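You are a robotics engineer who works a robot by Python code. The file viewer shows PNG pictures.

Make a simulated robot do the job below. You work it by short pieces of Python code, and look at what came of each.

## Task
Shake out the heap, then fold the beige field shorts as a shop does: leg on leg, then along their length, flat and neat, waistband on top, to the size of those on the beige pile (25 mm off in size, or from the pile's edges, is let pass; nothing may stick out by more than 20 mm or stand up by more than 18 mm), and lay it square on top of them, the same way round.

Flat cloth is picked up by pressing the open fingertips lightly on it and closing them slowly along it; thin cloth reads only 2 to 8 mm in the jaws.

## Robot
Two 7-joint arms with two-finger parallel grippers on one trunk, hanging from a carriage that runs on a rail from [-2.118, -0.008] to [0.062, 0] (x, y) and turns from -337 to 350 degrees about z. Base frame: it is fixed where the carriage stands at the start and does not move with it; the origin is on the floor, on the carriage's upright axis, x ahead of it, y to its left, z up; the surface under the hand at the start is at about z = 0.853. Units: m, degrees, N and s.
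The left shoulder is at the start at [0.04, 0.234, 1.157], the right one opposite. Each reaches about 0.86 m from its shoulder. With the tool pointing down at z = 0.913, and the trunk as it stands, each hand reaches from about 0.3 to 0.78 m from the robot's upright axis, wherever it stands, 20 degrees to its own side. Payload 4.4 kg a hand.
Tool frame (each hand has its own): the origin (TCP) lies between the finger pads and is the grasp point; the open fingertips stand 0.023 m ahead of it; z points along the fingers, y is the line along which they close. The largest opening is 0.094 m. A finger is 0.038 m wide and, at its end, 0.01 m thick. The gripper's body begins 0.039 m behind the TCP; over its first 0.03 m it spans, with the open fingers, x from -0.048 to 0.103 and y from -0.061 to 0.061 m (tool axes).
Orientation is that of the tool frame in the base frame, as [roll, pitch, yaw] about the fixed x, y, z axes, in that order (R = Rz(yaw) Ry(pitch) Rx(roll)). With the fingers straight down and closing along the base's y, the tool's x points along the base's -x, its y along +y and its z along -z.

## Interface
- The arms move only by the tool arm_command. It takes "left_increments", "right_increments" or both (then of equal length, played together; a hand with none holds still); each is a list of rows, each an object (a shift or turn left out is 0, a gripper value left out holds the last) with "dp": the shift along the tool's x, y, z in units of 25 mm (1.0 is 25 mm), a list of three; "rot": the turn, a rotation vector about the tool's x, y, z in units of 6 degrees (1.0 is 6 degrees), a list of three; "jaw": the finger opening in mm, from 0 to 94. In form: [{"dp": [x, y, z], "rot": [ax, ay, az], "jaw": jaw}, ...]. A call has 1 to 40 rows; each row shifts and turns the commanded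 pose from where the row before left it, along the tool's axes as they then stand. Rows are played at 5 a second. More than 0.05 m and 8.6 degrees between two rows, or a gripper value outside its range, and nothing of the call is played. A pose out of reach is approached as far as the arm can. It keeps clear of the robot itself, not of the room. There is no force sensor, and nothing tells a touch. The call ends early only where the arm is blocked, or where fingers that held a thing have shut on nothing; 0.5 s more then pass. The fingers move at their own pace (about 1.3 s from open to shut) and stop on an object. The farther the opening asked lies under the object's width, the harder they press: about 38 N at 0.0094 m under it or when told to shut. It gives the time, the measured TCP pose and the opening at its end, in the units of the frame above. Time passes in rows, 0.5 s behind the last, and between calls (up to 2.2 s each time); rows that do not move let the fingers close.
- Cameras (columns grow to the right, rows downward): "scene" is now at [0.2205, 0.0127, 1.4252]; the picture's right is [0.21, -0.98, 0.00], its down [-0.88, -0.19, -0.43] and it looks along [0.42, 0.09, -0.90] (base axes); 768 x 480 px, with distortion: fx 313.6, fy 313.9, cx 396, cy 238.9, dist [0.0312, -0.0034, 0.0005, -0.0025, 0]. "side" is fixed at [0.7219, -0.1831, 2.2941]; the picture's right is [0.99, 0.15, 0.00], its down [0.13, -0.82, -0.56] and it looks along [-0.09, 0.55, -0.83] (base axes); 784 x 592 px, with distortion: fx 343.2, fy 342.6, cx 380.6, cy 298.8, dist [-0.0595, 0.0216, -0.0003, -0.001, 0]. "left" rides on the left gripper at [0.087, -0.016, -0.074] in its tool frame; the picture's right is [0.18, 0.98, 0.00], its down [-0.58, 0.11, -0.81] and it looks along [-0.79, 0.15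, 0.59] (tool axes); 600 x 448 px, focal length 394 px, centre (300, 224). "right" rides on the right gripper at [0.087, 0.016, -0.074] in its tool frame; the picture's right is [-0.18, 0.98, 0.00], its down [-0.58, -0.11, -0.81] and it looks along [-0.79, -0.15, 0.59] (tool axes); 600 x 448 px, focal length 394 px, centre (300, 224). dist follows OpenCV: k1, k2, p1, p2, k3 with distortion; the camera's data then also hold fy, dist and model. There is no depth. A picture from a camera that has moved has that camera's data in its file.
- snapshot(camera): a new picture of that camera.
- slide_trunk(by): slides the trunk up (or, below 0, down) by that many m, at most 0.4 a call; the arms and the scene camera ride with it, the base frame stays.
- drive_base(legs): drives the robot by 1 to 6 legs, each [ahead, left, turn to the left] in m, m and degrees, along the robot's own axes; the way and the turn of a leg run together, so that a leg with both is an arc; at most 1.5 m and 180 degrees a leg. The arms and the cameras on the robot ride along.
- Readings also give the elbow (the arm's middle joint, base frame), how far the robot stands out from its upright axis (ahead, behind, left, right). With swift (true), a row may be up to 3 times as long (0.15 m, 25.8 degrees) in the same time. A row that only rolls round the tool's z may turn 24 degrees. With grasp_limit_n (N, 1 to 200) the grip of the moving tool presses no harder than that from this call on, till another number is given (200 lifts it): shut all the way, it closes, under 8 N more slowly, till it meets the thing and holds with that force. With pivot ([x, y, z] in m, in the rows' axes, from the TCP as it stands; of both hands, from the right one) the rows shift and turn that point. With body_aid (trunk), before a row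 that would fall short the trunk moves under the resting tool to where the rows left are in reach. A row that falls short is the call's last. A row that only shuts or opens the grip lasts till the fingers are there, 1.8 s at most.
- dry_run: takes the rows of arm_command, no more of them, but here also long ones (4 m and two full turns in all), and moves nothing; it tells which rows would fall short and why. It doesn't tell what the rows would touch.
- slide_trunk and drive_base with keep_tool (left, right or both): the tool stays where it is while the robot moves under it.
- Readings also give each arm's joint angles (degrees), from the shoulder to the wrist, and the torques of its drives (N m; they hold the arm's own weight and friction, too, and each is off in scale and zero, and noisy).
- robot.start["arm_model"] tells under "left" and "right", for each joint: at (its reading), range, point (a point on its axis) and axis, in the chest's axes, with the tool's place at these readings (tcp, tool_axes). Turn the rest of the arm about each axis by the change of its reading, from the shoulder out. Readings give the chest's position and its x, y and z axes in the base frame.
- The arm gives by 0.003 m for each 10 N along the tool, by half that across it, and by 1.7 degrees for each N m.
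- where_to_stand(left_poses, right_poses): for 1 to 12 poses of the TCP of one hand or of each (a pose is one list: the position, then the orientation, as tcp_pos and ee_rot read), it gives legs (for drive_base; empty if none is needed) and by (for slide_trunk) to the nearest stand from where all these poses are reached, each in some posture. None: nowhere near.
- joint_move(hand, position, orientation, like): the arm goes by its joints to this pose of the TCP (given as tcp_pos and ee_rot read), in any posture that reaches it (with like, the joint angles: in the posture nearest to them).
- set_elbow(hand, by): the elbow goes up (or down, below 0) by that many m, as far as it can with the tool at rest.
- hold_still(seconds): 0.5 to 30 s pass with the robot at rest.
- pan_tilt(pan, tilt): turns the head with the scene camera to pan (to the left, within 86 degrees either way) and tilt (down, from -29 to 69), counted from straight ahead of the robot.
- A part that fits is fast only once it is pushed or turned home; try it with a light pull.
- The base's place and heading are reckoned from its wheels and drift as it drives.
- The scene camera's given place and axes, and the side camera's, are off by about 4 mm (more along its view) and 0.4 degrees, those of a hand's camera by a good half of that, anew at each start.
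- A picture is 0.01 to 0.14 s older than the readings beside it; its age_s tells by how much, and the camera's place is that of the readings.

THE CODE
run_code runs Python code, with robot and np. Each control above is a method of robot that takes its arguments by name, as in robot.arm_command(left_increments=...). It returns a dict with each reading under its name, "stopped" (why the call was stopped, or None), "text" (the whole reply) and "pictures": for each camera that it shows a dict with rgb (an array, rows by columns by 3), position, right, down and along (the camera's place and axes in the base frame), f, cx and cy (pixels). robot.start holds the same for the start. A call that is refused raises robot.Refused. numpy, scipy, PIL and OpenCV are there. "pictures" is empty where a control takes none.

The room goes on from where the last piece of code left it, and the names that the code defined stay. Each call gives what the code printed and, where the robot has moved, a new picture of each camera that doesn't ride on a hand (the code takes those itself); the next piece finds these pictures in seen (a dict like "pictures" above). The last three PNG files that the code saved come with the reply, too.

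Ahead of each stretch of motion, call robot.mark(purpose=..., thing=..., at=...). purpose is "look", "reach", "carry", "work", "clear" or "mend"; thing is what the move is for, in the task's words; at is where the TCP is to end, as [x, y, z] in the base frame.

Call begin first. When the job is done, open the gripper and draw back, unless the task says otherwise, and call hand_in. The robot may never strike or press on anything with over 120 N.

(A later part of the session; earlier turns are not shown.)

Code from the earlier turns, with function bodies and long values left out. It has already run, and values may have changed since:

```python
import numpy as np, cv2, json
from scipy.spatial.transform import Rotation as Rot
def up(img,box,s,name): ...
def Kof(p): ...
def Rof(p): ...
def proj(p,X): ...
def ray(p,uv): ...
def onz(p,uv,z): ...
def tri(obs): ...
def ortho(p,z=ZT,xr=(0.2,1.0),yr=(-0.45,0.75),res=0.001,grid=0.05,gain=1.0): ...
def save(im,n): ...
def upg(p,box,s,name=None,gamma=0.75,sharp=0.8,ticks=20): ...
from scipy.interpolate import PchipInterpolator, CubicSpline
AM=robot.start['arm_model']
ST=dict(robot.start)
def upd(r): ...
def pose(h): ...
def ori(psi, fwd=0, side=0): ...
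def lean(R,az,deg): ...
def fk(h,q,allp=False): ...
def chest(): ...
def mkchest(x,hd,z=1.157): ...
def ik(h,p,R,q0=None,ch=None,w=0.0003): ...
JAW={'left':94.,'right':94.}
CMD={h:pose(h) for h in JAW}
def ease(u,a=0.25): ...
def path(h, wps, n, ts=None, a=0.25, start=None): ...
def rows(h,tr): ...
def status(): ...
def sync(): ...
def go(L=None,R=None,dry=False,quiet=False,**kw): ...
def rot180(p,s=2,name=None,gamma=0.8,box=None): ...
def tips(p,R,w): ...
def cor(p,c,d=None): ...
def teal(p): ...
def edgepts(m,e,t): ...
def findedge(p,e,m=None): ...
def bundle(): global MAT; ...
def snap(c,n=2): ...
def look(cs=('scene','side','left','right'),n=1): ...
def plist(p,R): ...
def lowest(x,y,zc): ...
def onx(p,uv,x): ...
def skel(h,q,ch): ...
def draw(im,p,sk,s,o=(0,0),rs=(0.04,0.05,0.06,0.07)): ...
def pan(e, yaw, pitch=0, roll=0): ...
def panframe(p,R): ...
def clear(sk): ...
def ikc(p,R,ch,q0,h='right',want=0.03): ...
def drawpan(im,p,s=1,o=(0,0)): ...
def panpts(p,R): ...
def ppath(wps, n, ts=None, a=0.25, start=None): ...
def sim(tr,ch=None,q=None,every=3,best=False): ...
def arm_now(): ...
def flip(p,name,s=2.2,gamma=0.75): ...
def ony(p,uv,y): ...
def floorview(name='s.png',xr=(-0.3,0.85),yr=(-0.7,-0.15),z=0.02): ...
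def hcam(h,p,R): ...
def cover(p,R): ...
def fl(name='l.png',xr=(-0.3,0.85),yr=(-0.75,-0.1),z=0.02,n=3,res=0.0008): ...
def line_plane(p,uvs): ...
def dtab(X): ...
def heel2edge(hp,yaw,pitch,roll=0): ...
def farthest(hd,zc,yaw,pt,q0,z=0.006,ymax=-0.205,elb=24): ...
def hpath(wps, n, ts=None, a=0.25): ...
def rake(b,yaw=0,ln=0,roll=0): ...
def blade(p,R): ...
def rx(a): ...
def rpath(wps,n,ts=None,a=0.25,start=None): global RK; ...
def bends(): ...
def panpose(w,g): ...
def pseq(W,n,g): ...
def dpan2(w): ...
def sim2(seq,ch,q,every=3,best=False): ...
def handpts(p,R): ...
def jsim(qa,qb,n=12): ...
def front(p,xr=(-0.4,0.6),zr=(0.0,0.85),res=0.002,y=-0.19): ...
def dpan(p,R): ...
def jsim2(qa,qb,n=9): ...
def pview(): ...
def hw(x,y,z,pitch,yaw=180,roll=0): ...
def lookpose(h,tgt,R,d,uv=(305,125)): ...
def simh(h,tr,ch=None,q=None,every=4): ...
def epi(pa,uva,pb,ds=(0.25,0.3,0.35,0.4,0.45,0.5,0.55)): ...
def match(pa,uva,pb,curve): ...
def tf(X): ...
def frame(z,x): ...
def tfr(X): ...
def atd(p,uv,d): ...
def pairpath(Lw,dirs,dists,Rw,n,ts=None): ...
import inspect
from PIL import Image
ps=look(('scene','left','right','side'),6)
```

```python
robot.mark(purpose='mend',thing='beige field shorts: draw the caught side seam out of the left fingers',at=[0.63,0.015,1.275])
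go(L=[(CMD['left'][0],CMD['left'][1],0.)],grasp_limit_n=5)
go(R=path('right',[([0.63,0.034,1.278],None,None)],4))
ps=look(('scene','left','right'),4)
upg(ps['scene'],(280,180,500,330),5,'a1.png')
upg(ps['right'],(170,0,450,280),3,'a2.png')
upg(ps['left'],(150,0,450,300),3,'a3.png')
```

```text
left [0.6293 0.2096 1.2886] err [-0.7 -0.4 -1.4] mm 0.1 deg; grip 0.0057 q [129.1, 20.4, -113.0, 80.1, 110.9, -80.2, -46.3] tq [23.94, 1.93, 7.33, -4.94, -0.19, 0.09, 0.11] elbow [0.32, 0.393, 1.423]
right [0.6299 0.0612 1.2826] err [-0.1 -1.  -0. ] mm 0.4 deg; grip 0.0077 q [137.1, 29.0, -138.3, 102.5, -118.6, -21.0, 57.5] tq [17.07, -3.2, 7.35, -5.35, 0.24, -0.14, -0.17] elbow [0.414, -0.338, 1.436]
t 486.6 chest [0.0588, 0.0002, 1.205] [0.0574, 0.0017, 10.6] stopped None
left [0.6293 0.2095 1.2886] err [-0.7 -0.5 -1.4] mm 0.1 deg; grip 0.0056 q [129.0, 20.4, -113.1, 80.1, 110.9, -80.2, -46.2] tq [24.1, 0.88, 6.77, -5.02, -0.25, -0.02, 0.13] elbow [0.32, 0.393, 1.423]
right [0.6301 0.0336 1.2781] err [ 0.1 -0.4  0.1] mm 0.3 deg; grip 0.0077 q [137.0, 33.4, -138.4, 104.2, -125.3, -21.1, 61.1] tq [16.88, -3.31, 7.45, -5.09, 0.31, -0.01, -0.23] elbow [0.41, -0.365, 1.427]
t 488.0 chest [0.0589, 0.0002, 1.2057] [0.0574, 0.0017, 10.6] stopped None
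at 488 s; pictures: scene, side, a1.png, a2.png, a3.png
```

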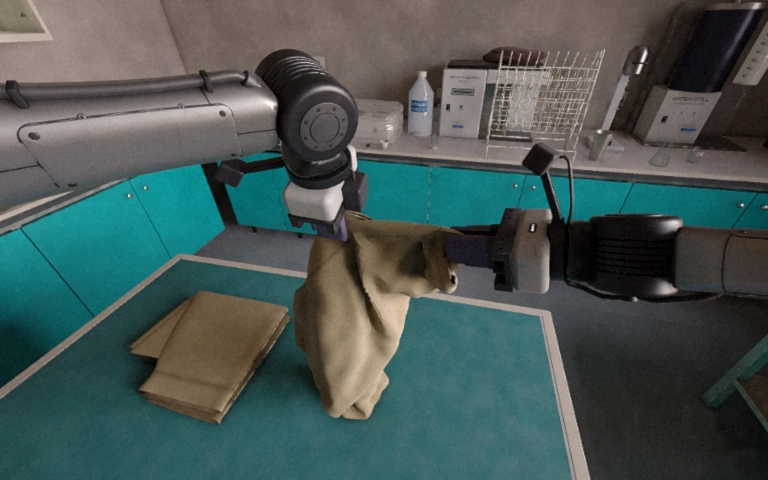

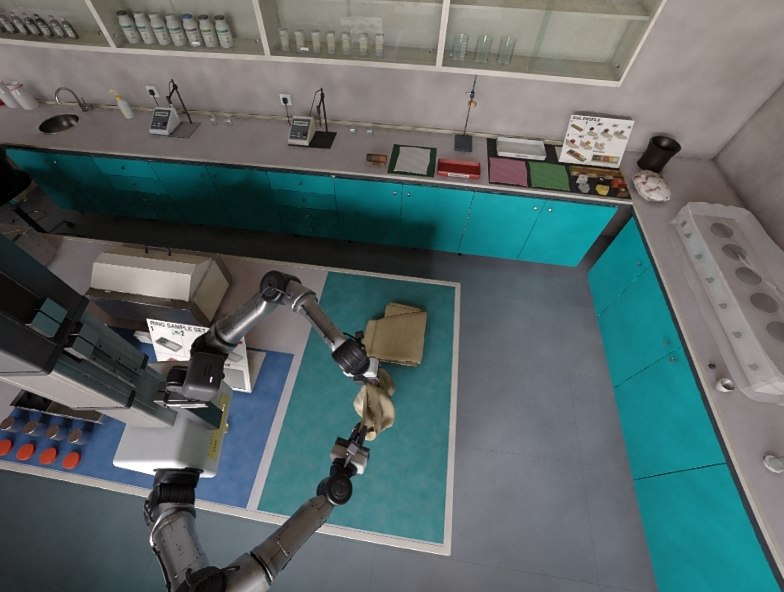

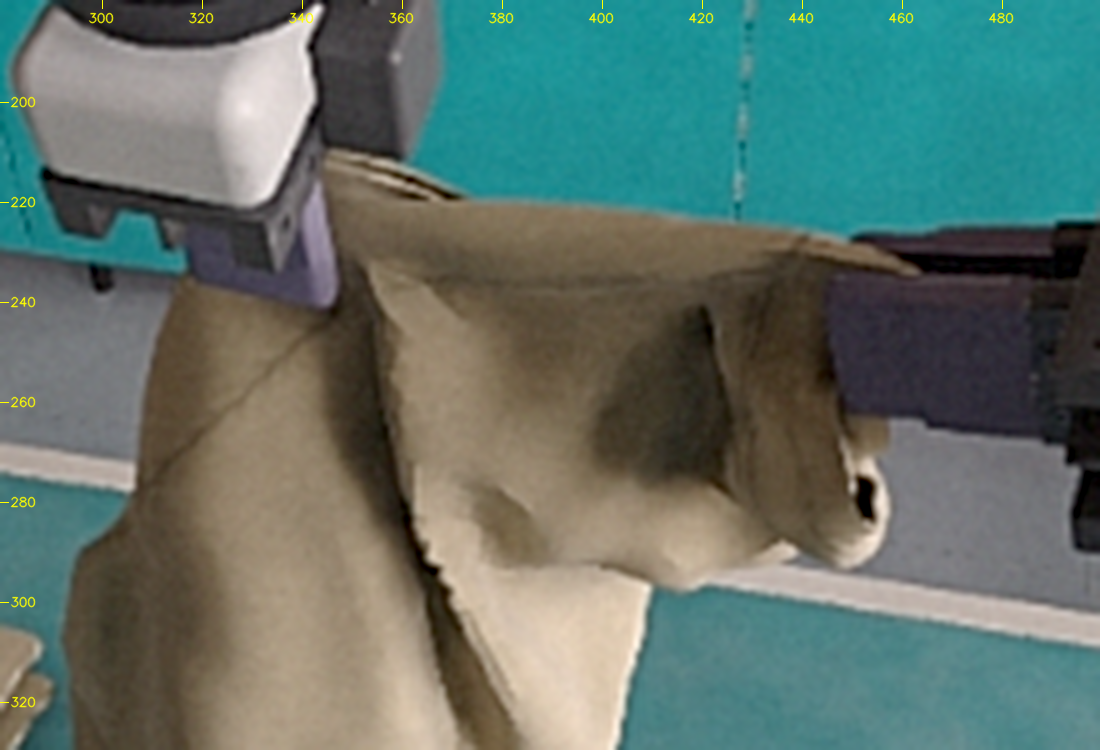

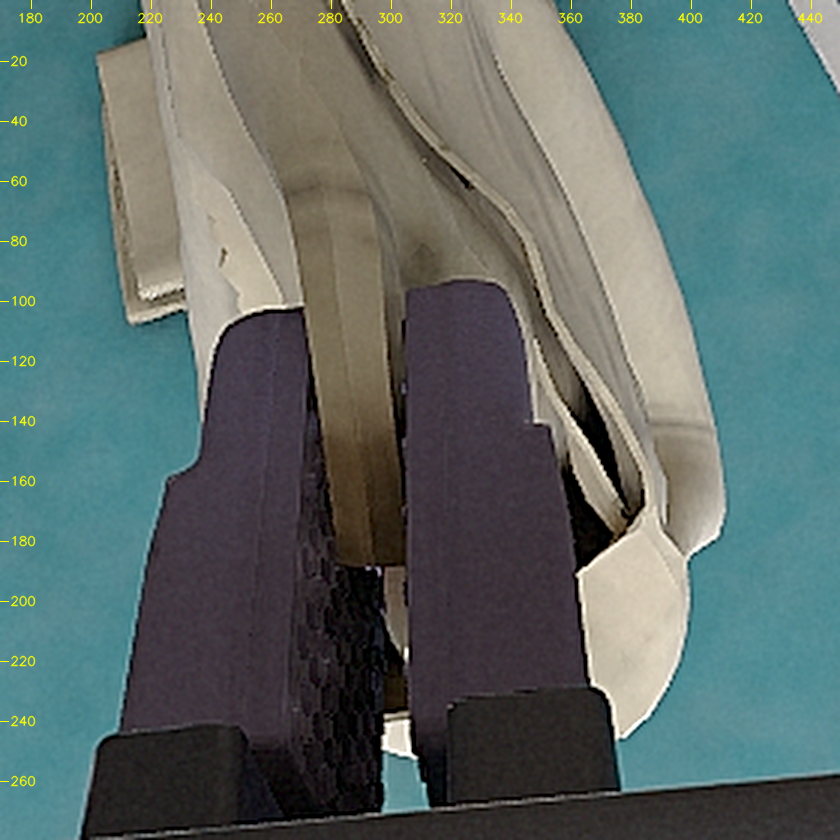

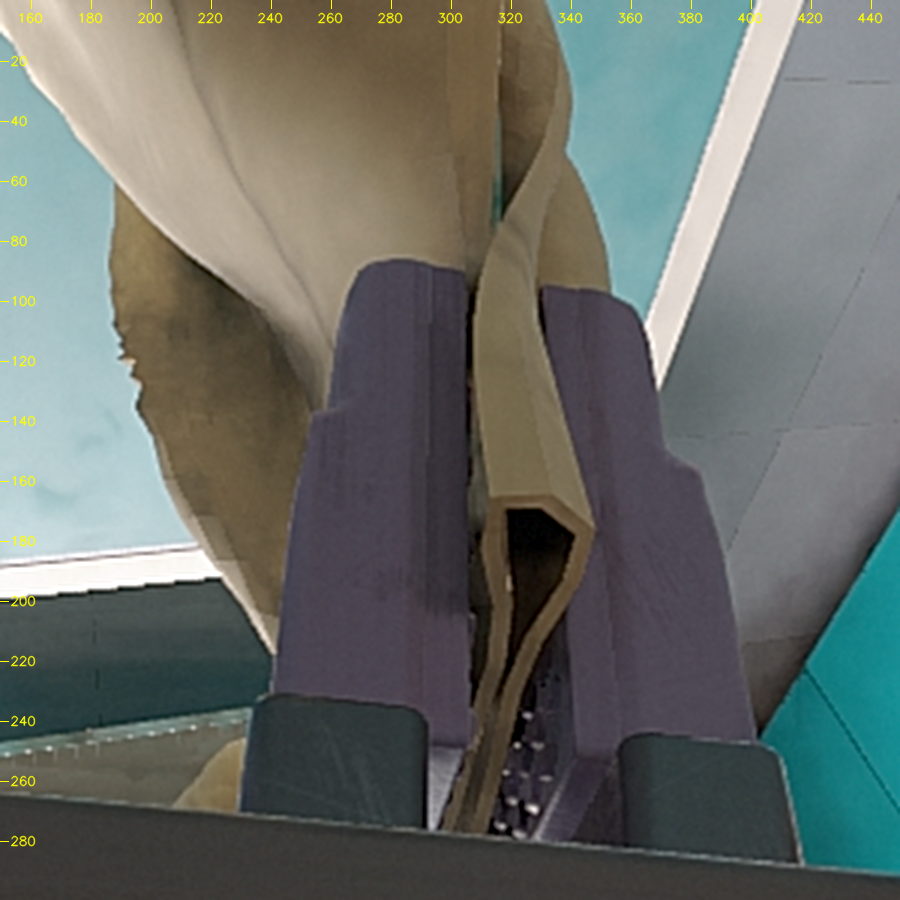

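```python
go(R=path('right',[([0.63,0.019,1.276],None,None)],3))
ps=look(('scene','left','right'),4)
upg(ps['scene'],(280,180,500,330),5,'a1.png')
upg(ps['right'],(170,0,450,280),3,'a2.png')
upg(ps['left'],(150,0,450,300),3,'a3.png')
```

```text
left [0.6291 0.2078 1.2888] err [-0.9 -2.2 -1.2] mm 0.1 deg; grip 0.0056 q [129.1, 20.3, -113.0, 80.0, 111.0, -80.2, -46.2] tq [23.92, 3.83, 5.52, -6.03, -0.82, -0.59, 0.09] elbow [0.32, 0.392, 1.423]
right [0.6296 0.0198 1.2756] err [-0.4  0.8 -0.4] mm 0.3 deg; grip 0.0077 q [136.8, 35.9, -137.8, 105.0, -130.5, -20.9, 64.6] tq [16.81, -2.84, 6.41, -6.43, 0.22, 0.04, -0.14] elbow [0.407, -0.379, 1.419]
t 489.0 chest [0.0588, 0.0001, 1.2051] [0.0574, 0.0017, 10.6] stopped None
at 489 s; pictures: scene, side, a1.png, a2.png, a3.png
```

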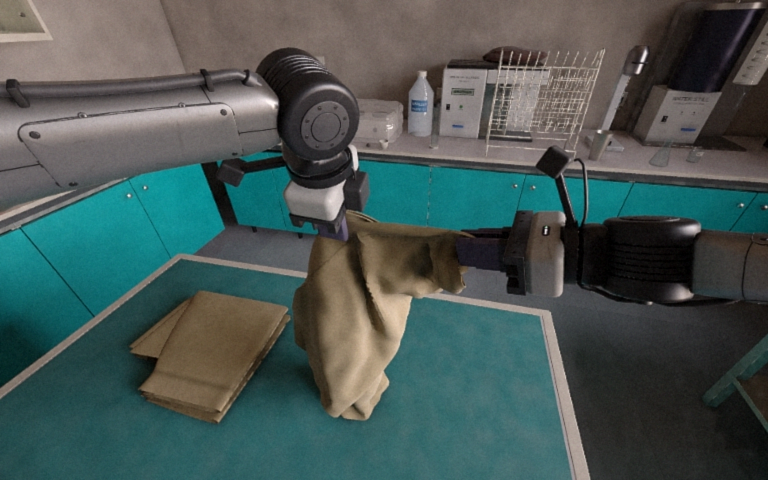

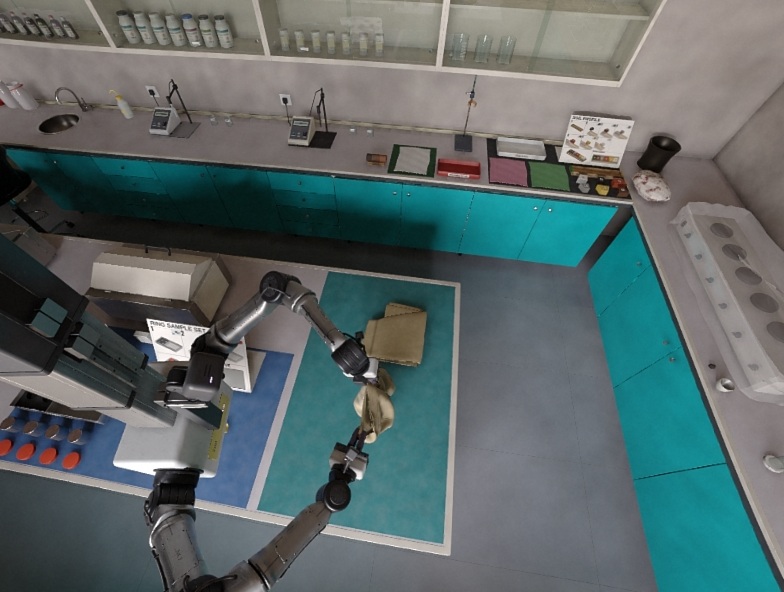

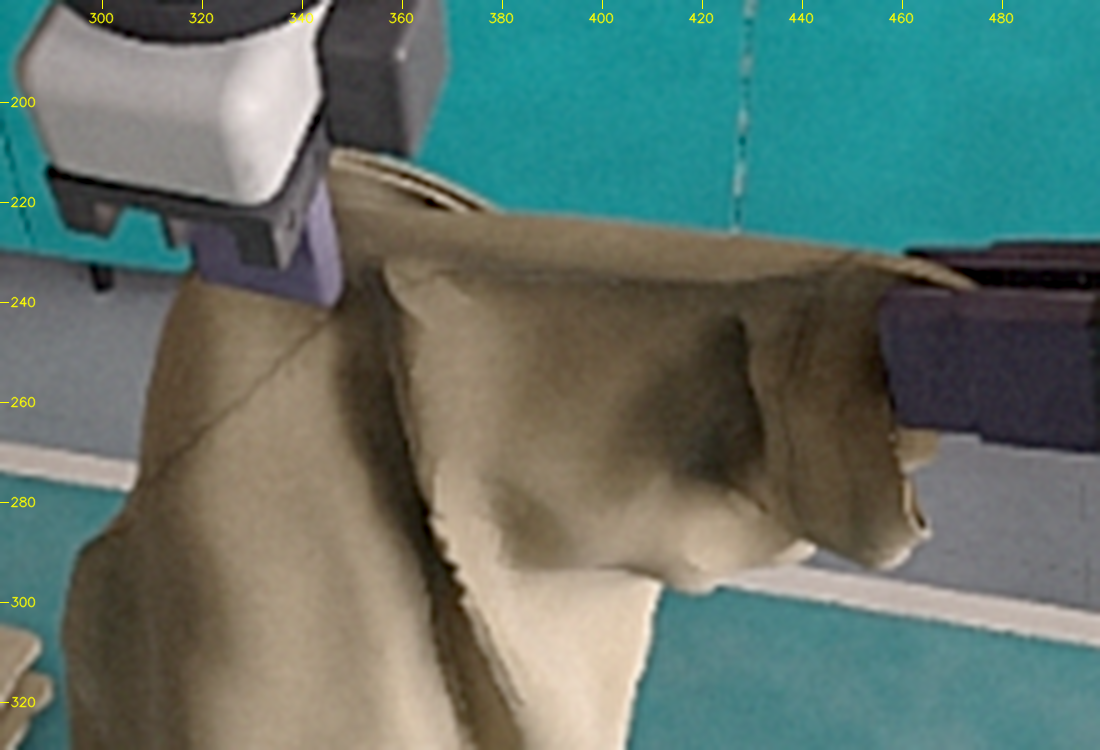

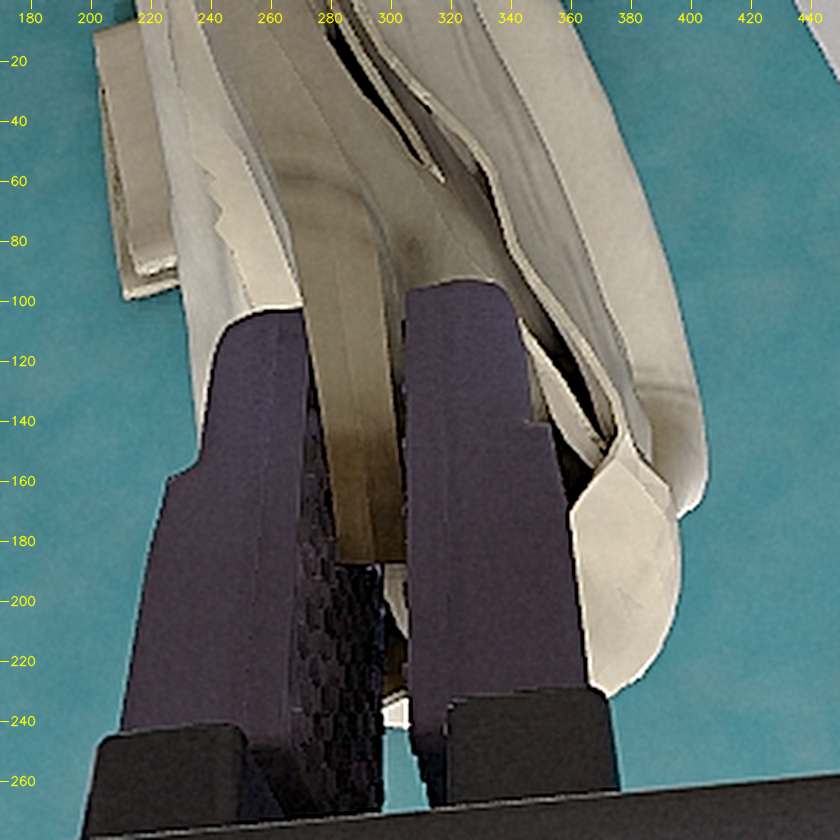

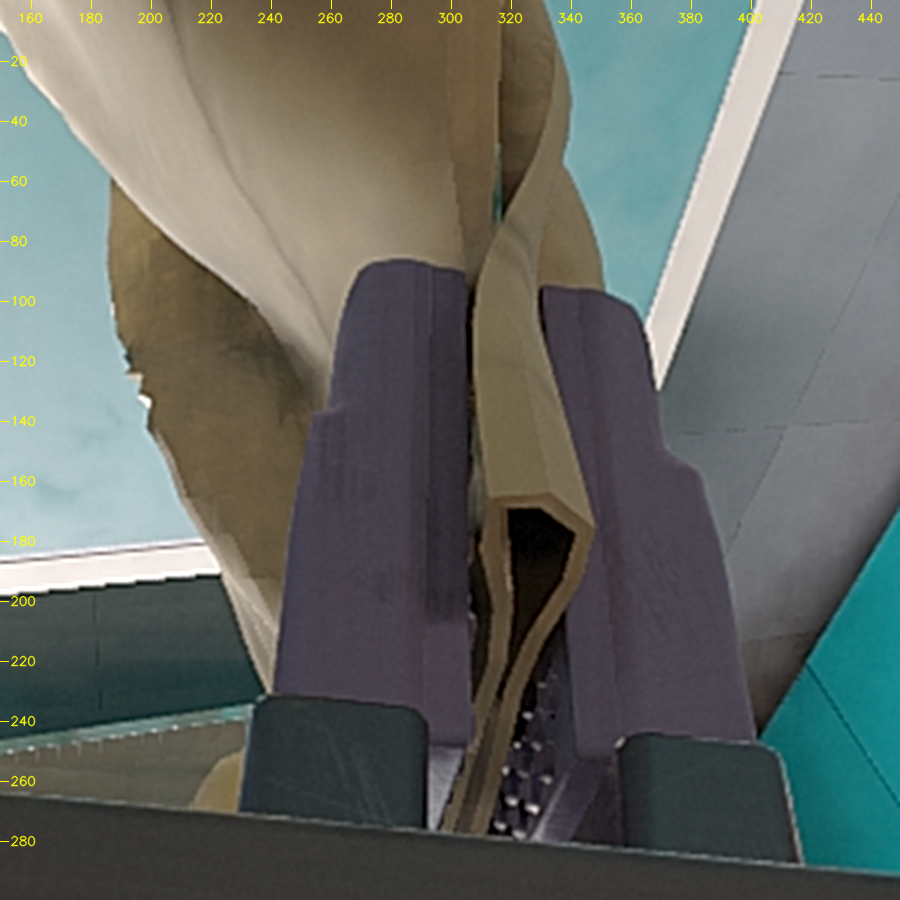

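```python
go(L=[(CMD['left'][0],CMD['left'][1],0.)],grasp_limit_n=3,quiet=True)
go(R=path('right',[([0.63,0.009,1.275],None,None)],3))
ps=look(('scene','left','right'),4)
upg(ps['scene'],(280,180,500,330),5,'a1.png')
upg(ps['right'],(170,0,450,280),3,'a2.png')
upg(ps['left'],(150,0,450,300),3,'a3.png')
```

```text
left [0.6295 0.2083 1.2895] err [-0.5 -1.7 -0.5] mm 0.3 deg; grip 0.0057 q [129.0, 20.3, -112.9, 79.9, 111.1, -80.3, -46.5] tq [23.75, 4.06, 5.9, -5.73, -0.76, -0.52, 0.09] elbow [0.32, 0.392, 1.423]
right [0.6292 0.0096 1.274 ] err [-0.8  0.6 -1. ] mm 0.2 deg; grip 0.0077 q [137.5, 36.9, -139.1, 105.5, -131.1, -21.8, 64.7] tq [16.81, -2.93, 6.68, -5.76, 0.25, -0.01, -0.13] elbow [0.403, -0.386, 1.419]
t 490.8 chest [0.0588, 0.0001, 1.2051] [0.0574, 0.0017, 10.6] stopped None
at 492 s; pictures: scene, side, a1.png, a2.png, a3.png
```

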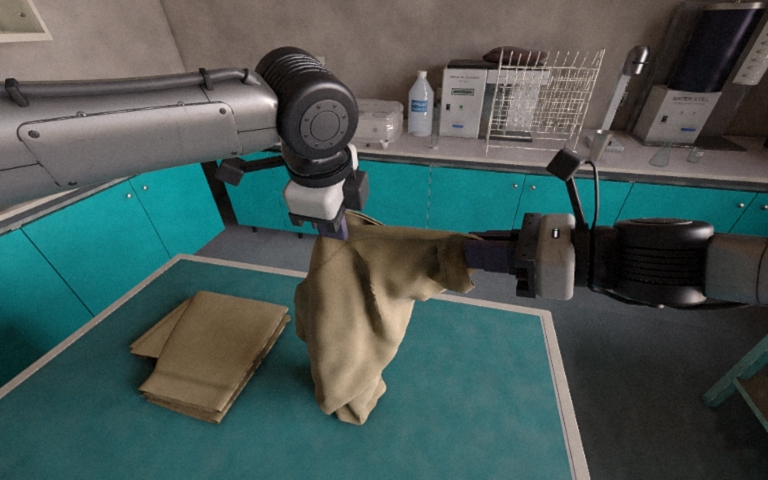

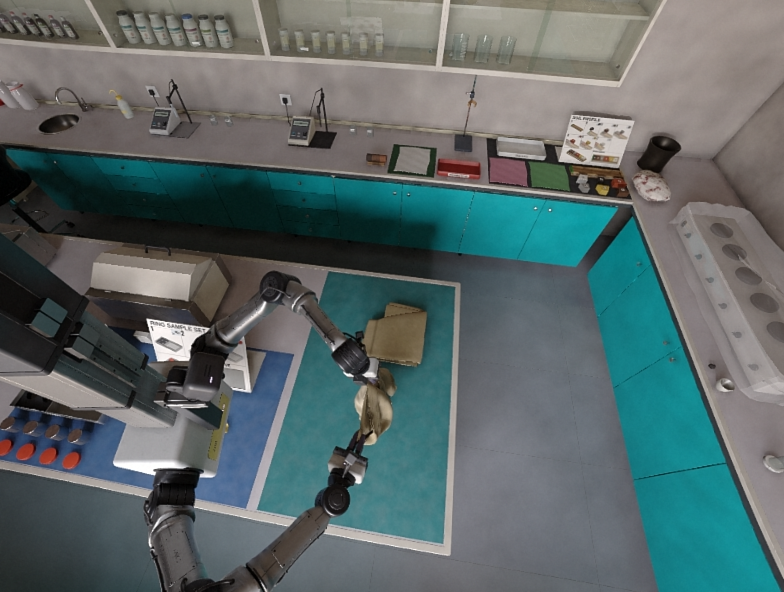

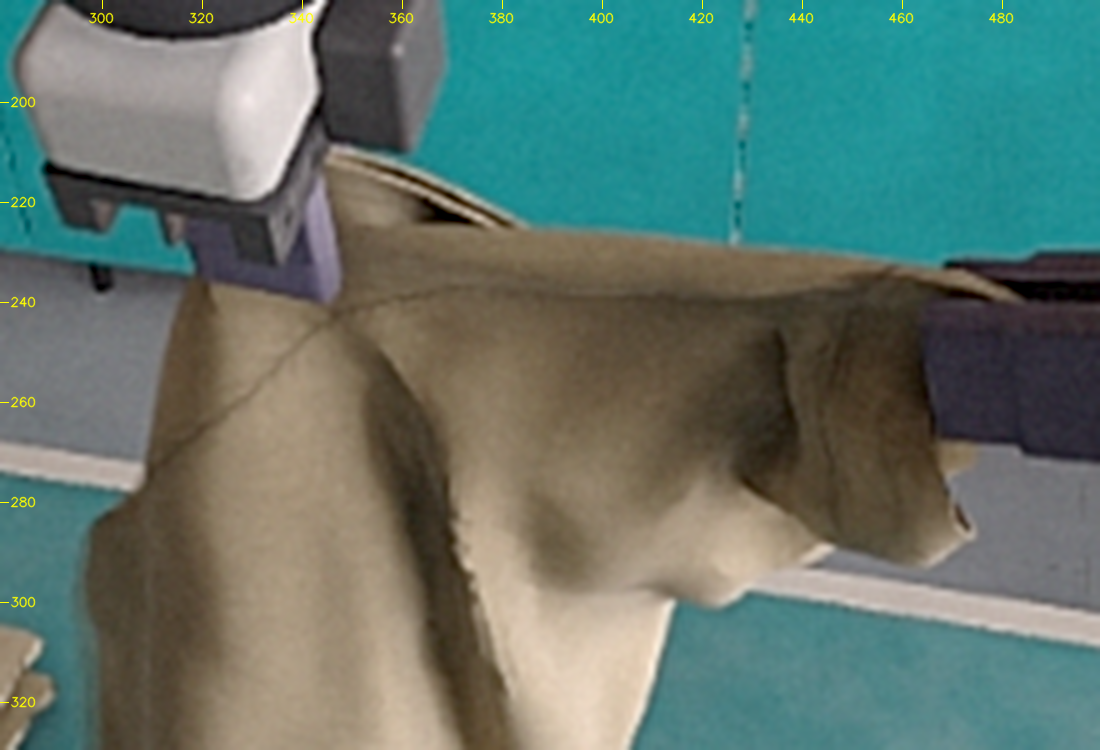

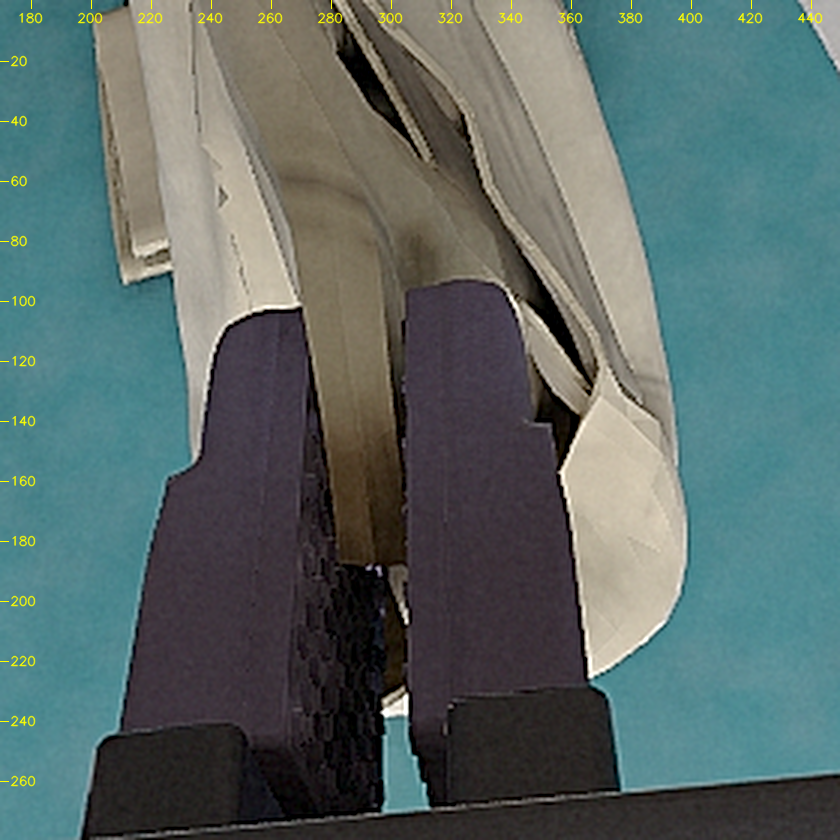

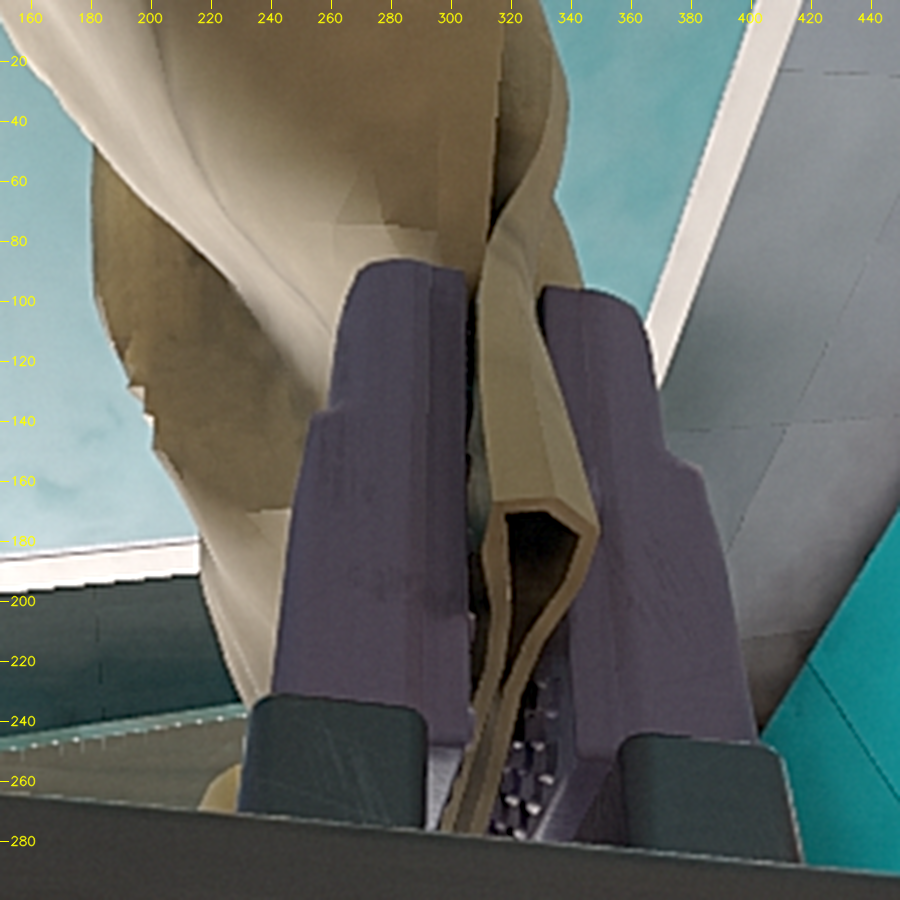

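```python
R1=frame([0.25,0.95,0.1],[0,-0.1,0.95])
tr=path('right',[([0.635,0.005,1.23],None,None),([0.64,0.025,1.16],R1,None),([0.645,0.04,1.12],R1,None)],9)
r=go(R=tr,dry=True); simh('right',tr,every=3)
```

```text
right 9 rows; max step mm 24.8 deg 5.4
every row is in reach
r 0 [0.63 0.01 1.27] [ 137   37 -139  105 -131  -22   63] err 0 0.0 elb [ 0.41 -0.39  1.41]
r 3 [0.64 0.01 1.2 ] [ 125   40 -136  107 -108  -25   33] err 0 0.0 elb [ 0.44 -0.4   1.36]
r 6 [0.64 0.03 1.15] [ 113   36 -135  105  -89  -40   10] err 0 0.0 elb [ 0.47 -0.37  1.31]
r 8 [0.64 0.04 1.12] [ 109   35 -134  103  -89  -41    8] err 0 0.0 elb [ 0.48 -0.36  1.29]
at 492 s; pictures: scene, side
```

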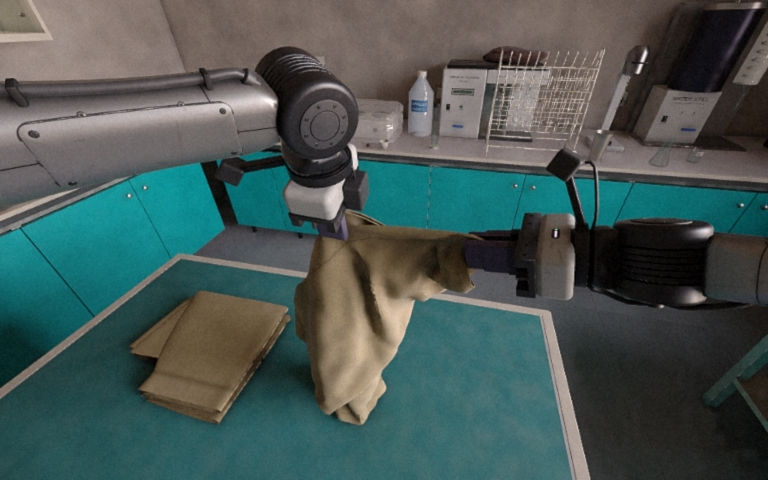

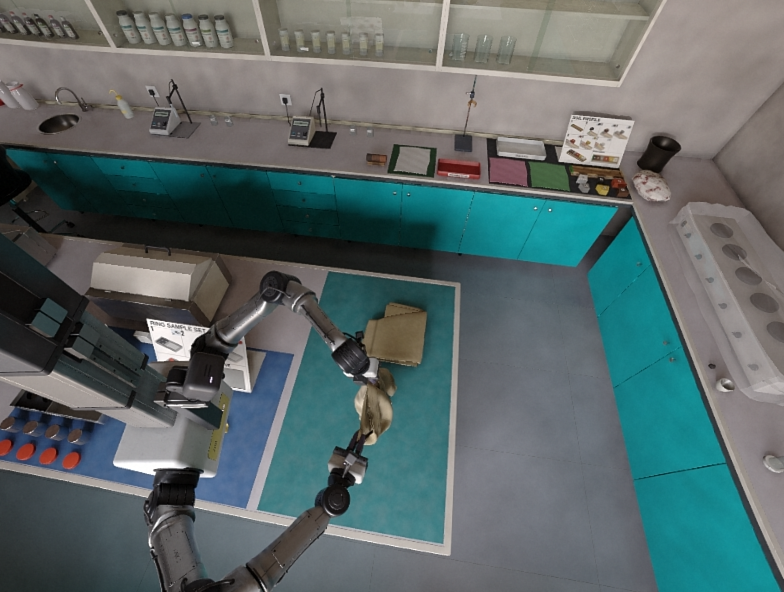

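```python
R1=frame([0.25,0.95,-0.1],[0,0.1,0.95])
robot.mark(purpose='mend',thing='beige field shorts: draw the caught side seam out of the left fingers',at=[0.635,-0.01,1.22])
tr=path('right',[([0.635,-0.01,1.22],R1,None)],7)
r=go(R=tr)
ps=look(('scene','left','right'),4)
upg(ps['scene'],(280,180,520,350),5,'a1.png')
upg(ps['right'],(170,0,450,280),3,'a2.png')
upg(ps['left'],(150,0,450,300),3,'a3.png')
```

```text
left [0.6296 0.2101 1.2894] err [-0.4  0.1 -0.6] mm 0.1 deg; grip 0.0052 q [129.0, 20.4, -113.0, 79.9, 111.0, -80.3, -46.5] tq [24.27, 1.36, 6.67, -3.78, -0.23, 0.15, 0.1] elbow [0.32, 0.393, 1.423]
right [ 0.6344 -0.0119  1.2195] err [-0.6 -1.9 -0.5] mm 0.2 deg; grip 0.0076 q [118.4, 48.7, -122.9, 109.5, -124.5, -14.8, 45.3] tq [17.15, -4.3, 8.94, -1.91, 0.1, -0.41, -0.23] elbow [0.428, -0.438, 1.317]
t 493.9 chest [0.0587, 0.0001, 1.2051] [0.0573, 0.0017, 10.6] stopped None
at 496 s; pictures: scene, side, a1.png, a2.png, a3.png
```

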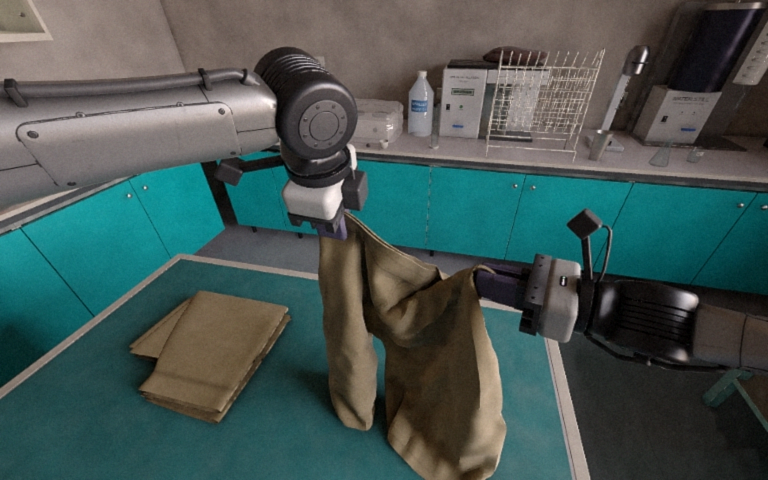

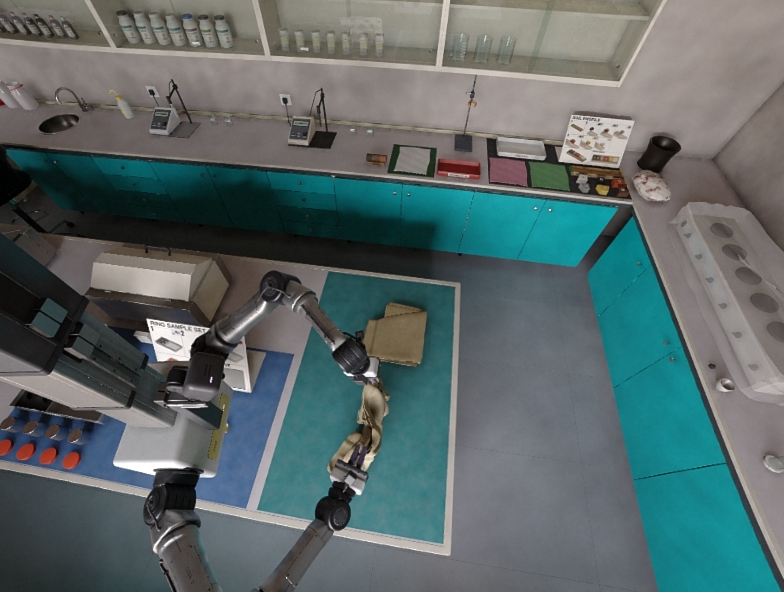

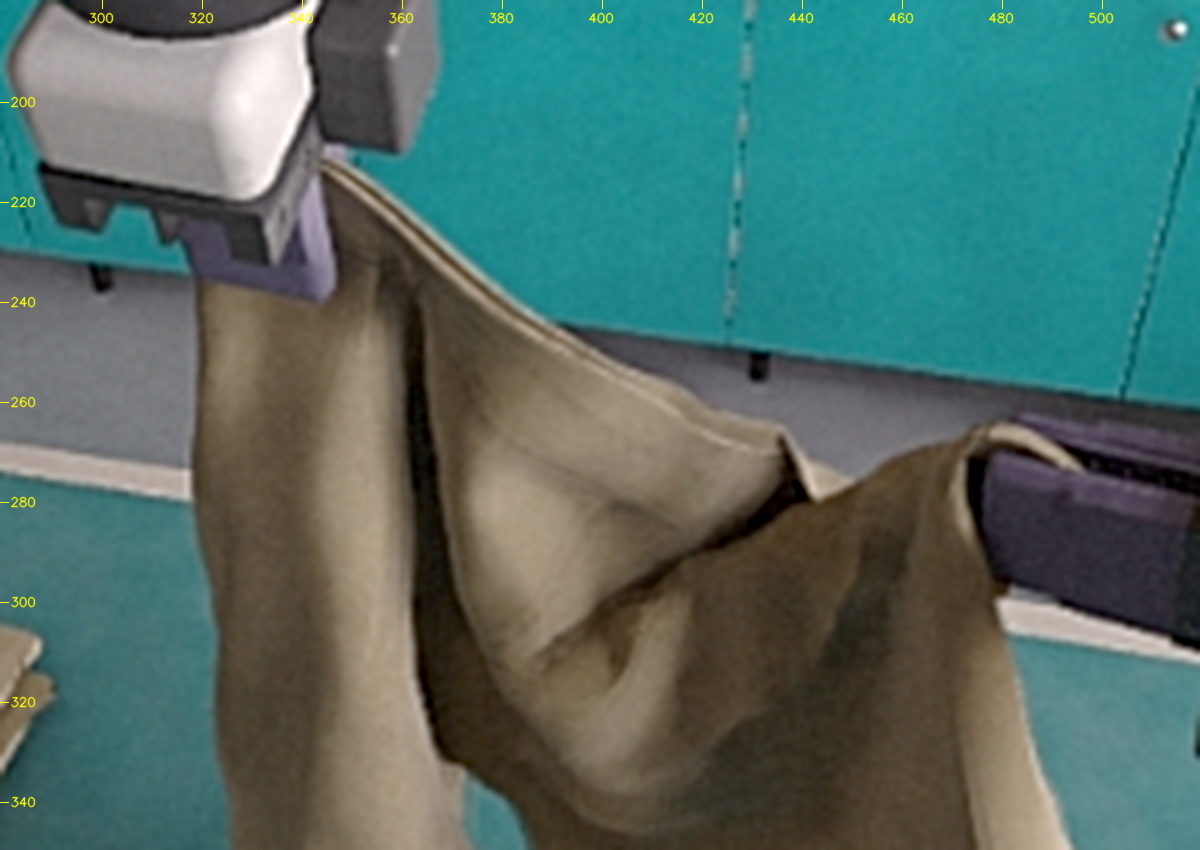

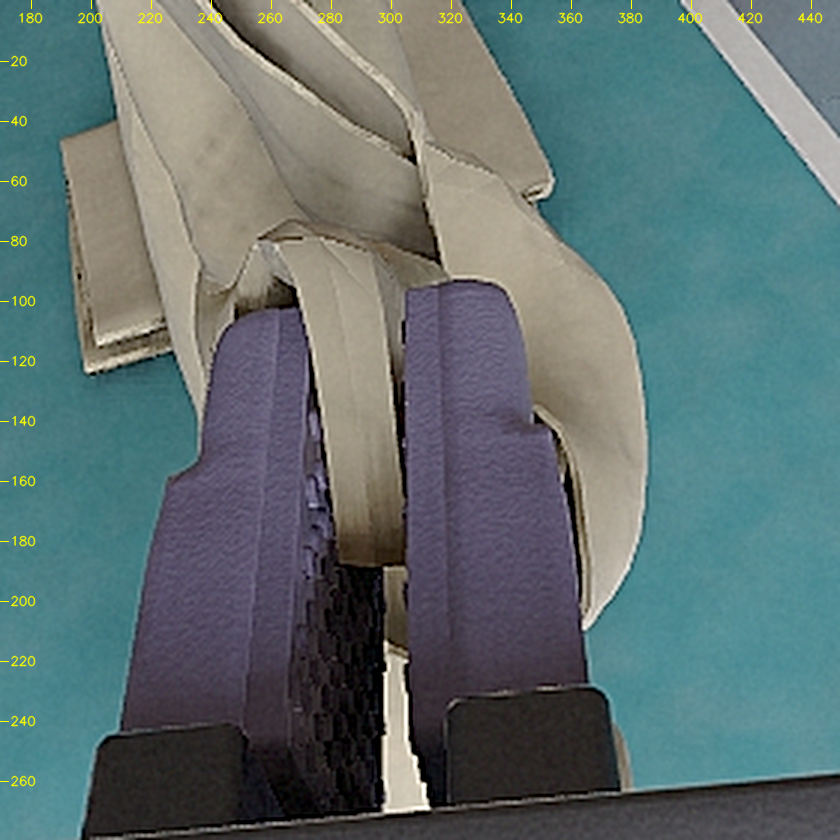

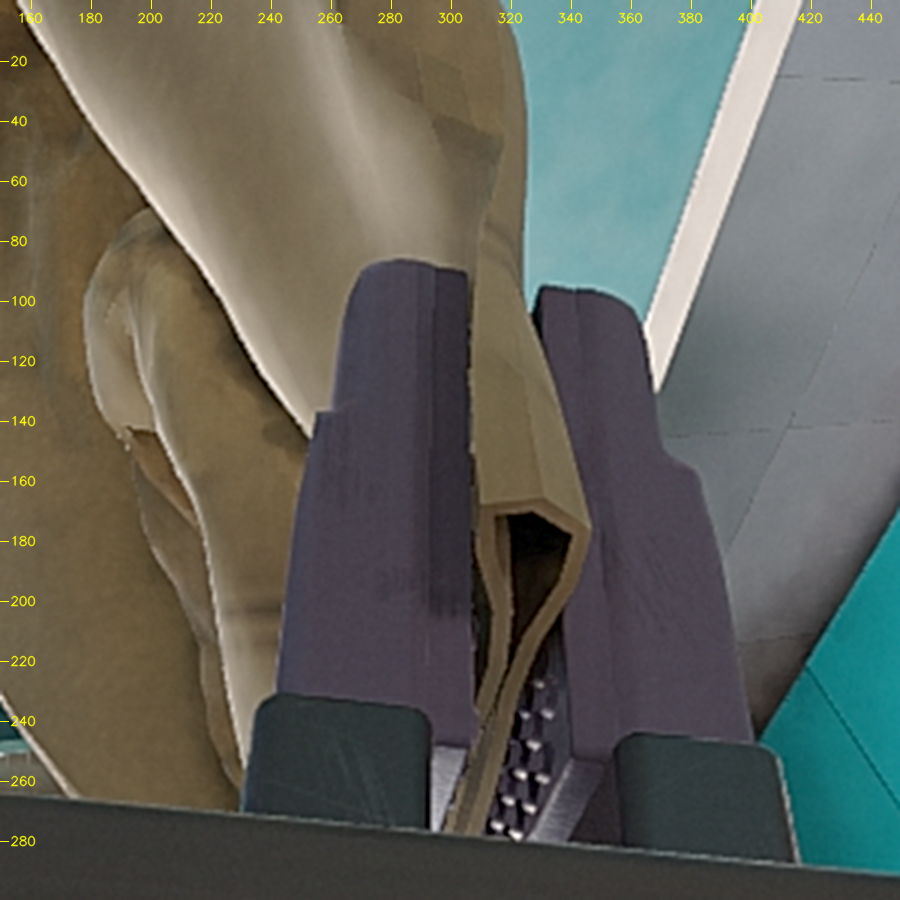

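```python
go(L=[(CMD['left'][0],CMD['left'][1],0.)],grasp_limit_n=200)
Rm1=frame([0.25,0.75,-0.6],[-0.75,0.4,0.5])
Rm2=frame([0.3,0.35,-0.88],[-0.85,-0.4,-0.3])
Rf=ori(90,-5,-18)
print(Rf.as_matrix().round(2))
n=28
trR=path('right',[([0.62,-0.01,1.30],Rm1,None),([0.61,-0.015,1.37],Rm2,None),([0.60,-0.025,1.41],Rf,None)],n)
trL=path('left',[([0.60,0.305,1.41],None,None)],n)
simh('right',trR,every=3); simh('left',trL,every=9)
r=go(L=trL,R=trR,dry=True)
```

```text
left [0.6295 0.21   1.2888] err [-0.5  0.  -1.2] mm 0.2 deg; grip 0.0034 q [129.0, 20.4, -113.0, 80.0, 110.9, -80.3, -46.5] tq [23.39, 1.19, 6.6, -4.37, -0.16, 0.07, 0.11] elbow [0.32, 0.393, 1.423]
right [ 0.6353 -0.0113  1.2193] err [ 0.3 -1.3 -0.7] mm 0.2 deg; grip 0.0076 q [118.4, 48.5, -123.0, 109.3, -124.6, -15.0, 45.4] tq [16.76, -4.07, 9.04, -2.23, 0.14, -0.36, -0.17] elbow [0.4289, -0.437, 1.3169]
t 496.1 chest [0.0588, 0.0002, 1.2051] [0.0574, 0.0017, 10.6] stopped None
[[-0.03 -0.95  0.31]
 [-1.    0.   -0.09]
 [ 0.08 -0.31 -0.95]]
r 0 [ 0.63 -0.01  1.22] [ 119   48 -123  109 -125  -15   46] err 0 0.0 elb [ 0.43 -0.44  1.32]
r 3 [ 0.63 -0.01  1.24] [ 129   44 -134  108 -132  -19   49] err 0 0.0 elb [ 0.42 -0.42  1.37]
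r 6 [ 0.63 -0.01  1.27] [ 143   35 -145  105 -149  -24   55] err 0 0.0 elb [ 0.38 -0.38  1.44]
r 9 [ 0.62 -0.01  1.3 ] [ 148   31 -145  104 -162  -24   45] err 12 9.1 elb [ 0.37 -0.36  1.47]
r 12 [ 0.62 -0.01  1.33] [ 150   27 -145   98 -162  -34   21] err 26 19.3 elb [ 0.36 -0.34  1.49]
r 15 [ 0.61 -0.01  1.36] [ 152   25 -145   96 -162  -36   -5] err 39 29.9 elb [ 0.35 -0.33  1.5 ]
r 18 [ 0.61 -0.02  1.38] [ 153   22 -145   92 -162  -42  -29] err 51 39.5 elb [ 0.34 -0.31  1.51]
r 21 [ 0.6  -0.02  1.4 ] [ 152   17 -145   81 -162  -62  -47] err 65 49.1 elb [ 0.35 -0.28  1.51]
r 24 [ 0.6  -0.02  1.41] [ 152   14 -145   75 -162  -72  -59] err 74 55.6 elb [ 0.35 -0.26  1.52]
r 27 [ 0.6  -0.02  1.41] [ 152   14 -145   73 -162  -74  -64] err 77 57.8 elb [ 0.35 -0.26  1.52]
l 0 [0.63 0.21 1.29] [ 129   20 -113   80  111  -80  -47] err 0 0.0 elb [0.32 0.39 1.42]
l 9 [0.62 0.24 1.33] [ 131   23 -111   78  111  -85  -50] err 0 0.0 elb [0.3  0.41 1.43]
l 18 [0.61 0.28 1.38] [ 133   26 -108   73  112  -91  -57] err 0 0.0 elb [0.29 0.42 1.44]
l 27 [0.6  0.3  1.41] [ 135   27 -107   69  112  -95  -61] err 0 0.0 elb [0.28 0.43 1.44]
left 28 rows; max step mm 7.4 deg 0.0
right 28 rows; max step mm 12.6 deg 10.5
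right hand would fall short: row 9, 10, 11, 12, 13, 14, 15, 16, 17, 18, 19, 20, 21, 22, 23, 24, 25, 26, 27, 28 (row 9: joint 3, 5 at its end (1 is at the shoulder); short by 0.006 m and 5.0 degrees; another posture of the arm reaches the last pose; with body_aid the robot looks for a place from which the rows are in reach)
at 496 s; pictures: scene, side
```

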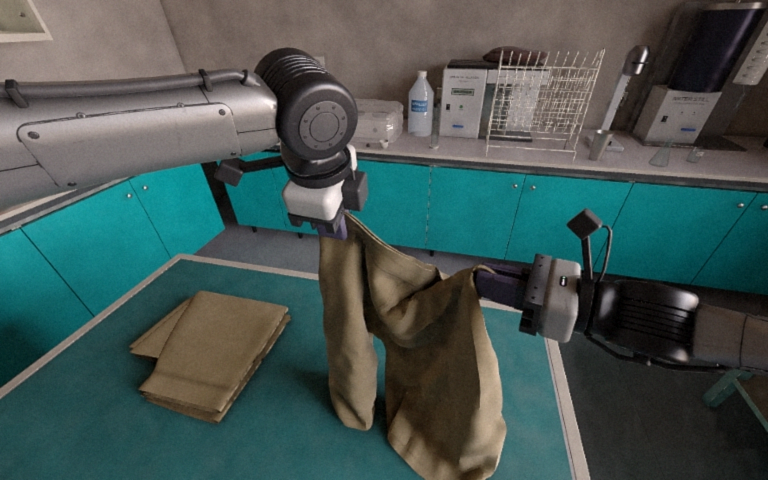

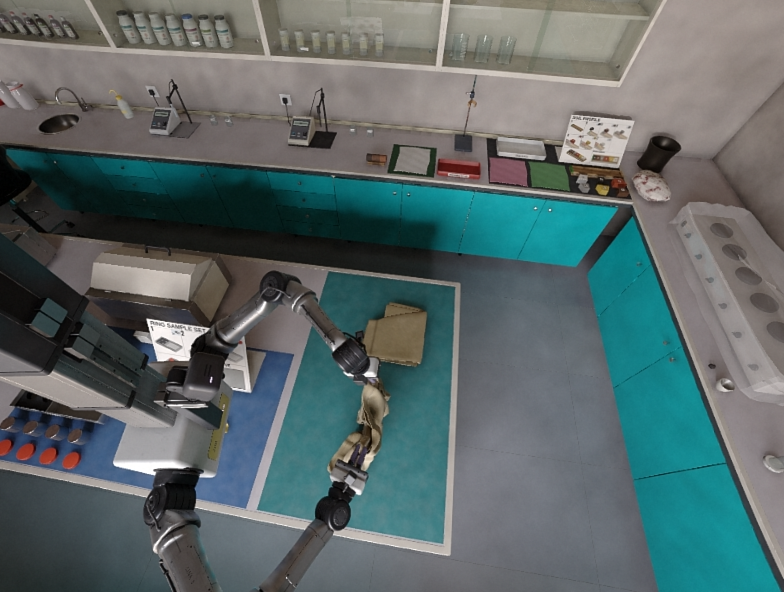

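```python
q0=np.array(ST['right_joint angles'])
for psi,p,side,fwd,ch in [(90,[0.60,-0.025,1.41],-18,-5,chest()),(180,[0.718,0.33,1.33],-30,-30,mkchest(0.058,25,1.25)),(180,[0.718,-0.12,0.885],-30,0,mkchest(0.058,25,1.2))]:
    print('psi',psi)
    for seed in [[130,25,-113,80,111,-80,-46],[130,25,-113,80,-69,80,-46],[130,25,-113,80,-69,80,100],[130,25,-113,80,111,-80,120]]:
        q,e1,e2=ik('right',p,ori(psi,fwd,side),seed,ch); print(np.round(q),round(e1*1000),round(e2,1),np.round(skel('right',q,ch)[3],2))
print(AM['right']['range'],AM['left']['range'])
```

```text
psi 90
[ 137.   22. -103.   78.  113. -101.  -26.] 0 0.0 [ 0.41 -0.29  1.46]
[ 120.   25.  -76.   92.  -81.  113. -170.] 51 22.0 [ 0.46 -0.3   1.39]
[ 147.   18. -120.   78.  -55.   91.  148.] 0 0.0 [ 0.37 -0.27  1.5 ]
[ 131.   23.  -92.   78.  105. -108.  -24.] 0 0.0 [ 0.43 -0.29  1.44]
psi 180
[ 113.    2. -102.   47.   93.  -62.  -98.] 0 0.0 [ 0.5  -0.03  1.39]
[ 123.   -3. -130.   47.  -56.   50.   77.] 0 0.0 [ 0.47 -0.02  1.44]
[110.   2. -92.  47. -96.  66.  82.] 0 0.0 [ 0.51 -0.03  1.37]
[ 103.   -9. -118.    4.  162.  -55.  170.] 69 46.7 [0.48 0.03 1.32]
psi 180
[  84.   63. -110.   87.  116.  -44. -147.] 0 0.0 [ 0.5  -0.4   1.17]
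[  88.   62. -116.   87.  -60.   42.   31.] 0 0.0 [ 0.51 -0.4   1.18]
[  84.   63. -110.   87.  -64.   44.   33.] 0 0.0 [ 0.5  -0.4   1.17]
[ 102.   55. -145.   83.  162.  -32.  170.] 13 10.8 [ 0.53 -0.37  1.22]
[[-66.0, 170.0], [-23.0, 147.0], [-147.0, 147.0], [2.0, 144.0], [-164.0, 164.0], [-115.0, 115.0], [-172.0, 172.0]] [[-66.0, 170.0], [-23.0, 147.0], [-147.0, 147.0], [2.0, 144.0], [-164.0, 164.0], [-115.0, 115.0], [-172.0, 172.0]]
at 496 s; pictures: none, as the robot has not moved
```

```python
def wfk(h,q,ch=None):
    c,C=ch or chest(); T,Rt=fk(h,q); return c+C@T, Rot.from_matrix(C@Rt)
def jpath(h,qs,n,ts=None,ch=None,a=0.25):
    qs=np.array(qs,float); ts=np.linspace(0,1,len(qs)) if ts is None else np.r_[0,ts]/ts[-1]
    u=np.clip(ease(np.arange(1,n+1)/n,a),0,1); Q=PchipInterpolator(ts,qs)(u)
    p0,R0_=wfk(h,qs[0],ch); dp=CMD[h][0]-p0; dR=CMD[h][1]*R0_.inv()
    return [(wfk(h,q,ch)[0]+dp,dR*wfk(h,q,ch)[1],JAW[h]) for q in Q],Q
th=50
c=np.array([0.56,0.06,1.41]); d=np.array([np.sin(np.radians(th)),np.cos(np.radians(th)),0])
pL=c+0.16*d; pR=c-0.16*d
RL=ori(-90-th,-10,15); RR=ori(90-th,-5,-15)
print(pL,pR,RL.as_matrix().round(2),RR.as_matrix().round(2))
q0=np.array(ST['right_joint angles'])
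for seed in [[130,30,-120,100,-60,60,-130],[120,40,-110,110,-80,80,-130]]:
    q1,e1,e2=ik('right',pR,RR,seed); print(q1.round(),e1,e2,skel('right',q1,chest())[3].round(2))
print(ik('left',pL,RL))
```

```text
[0.68256711 0.16284602 1.41      ] [ 0.43743289 -0.04284602  1.41      ] [[ 0.73  0.62  0.3 ]
 [ 0.67 -0.74 -0.08]
 [ 0.17  0.26 -0.95]] [[-0.78 -0.62  0.1 ]
 [-0.62  0.74 -0.25]
 [ 0.08 -0.26 -0.96]]
[ 153.   24. -109.   98.  -43.  107. -144.] 2.679043484766872e-07 0.0 [ 0.33 -0.31  1.52]
[ 145.   25.  -98.   98.  -47.  113. -138.] 1.9541591174188156e-07 0.0 [ 0.37 -0.32  1.49]
(array([ 125.82825946,    2.64098075, -100.24995546,   36.61309307,
        115.66626552,  -95.82761147, -113.26736533]), np.float64(1.179049101445219e-06), np.float64(0.0))
at 496 s; pictures: none, as the robot has not moved
```

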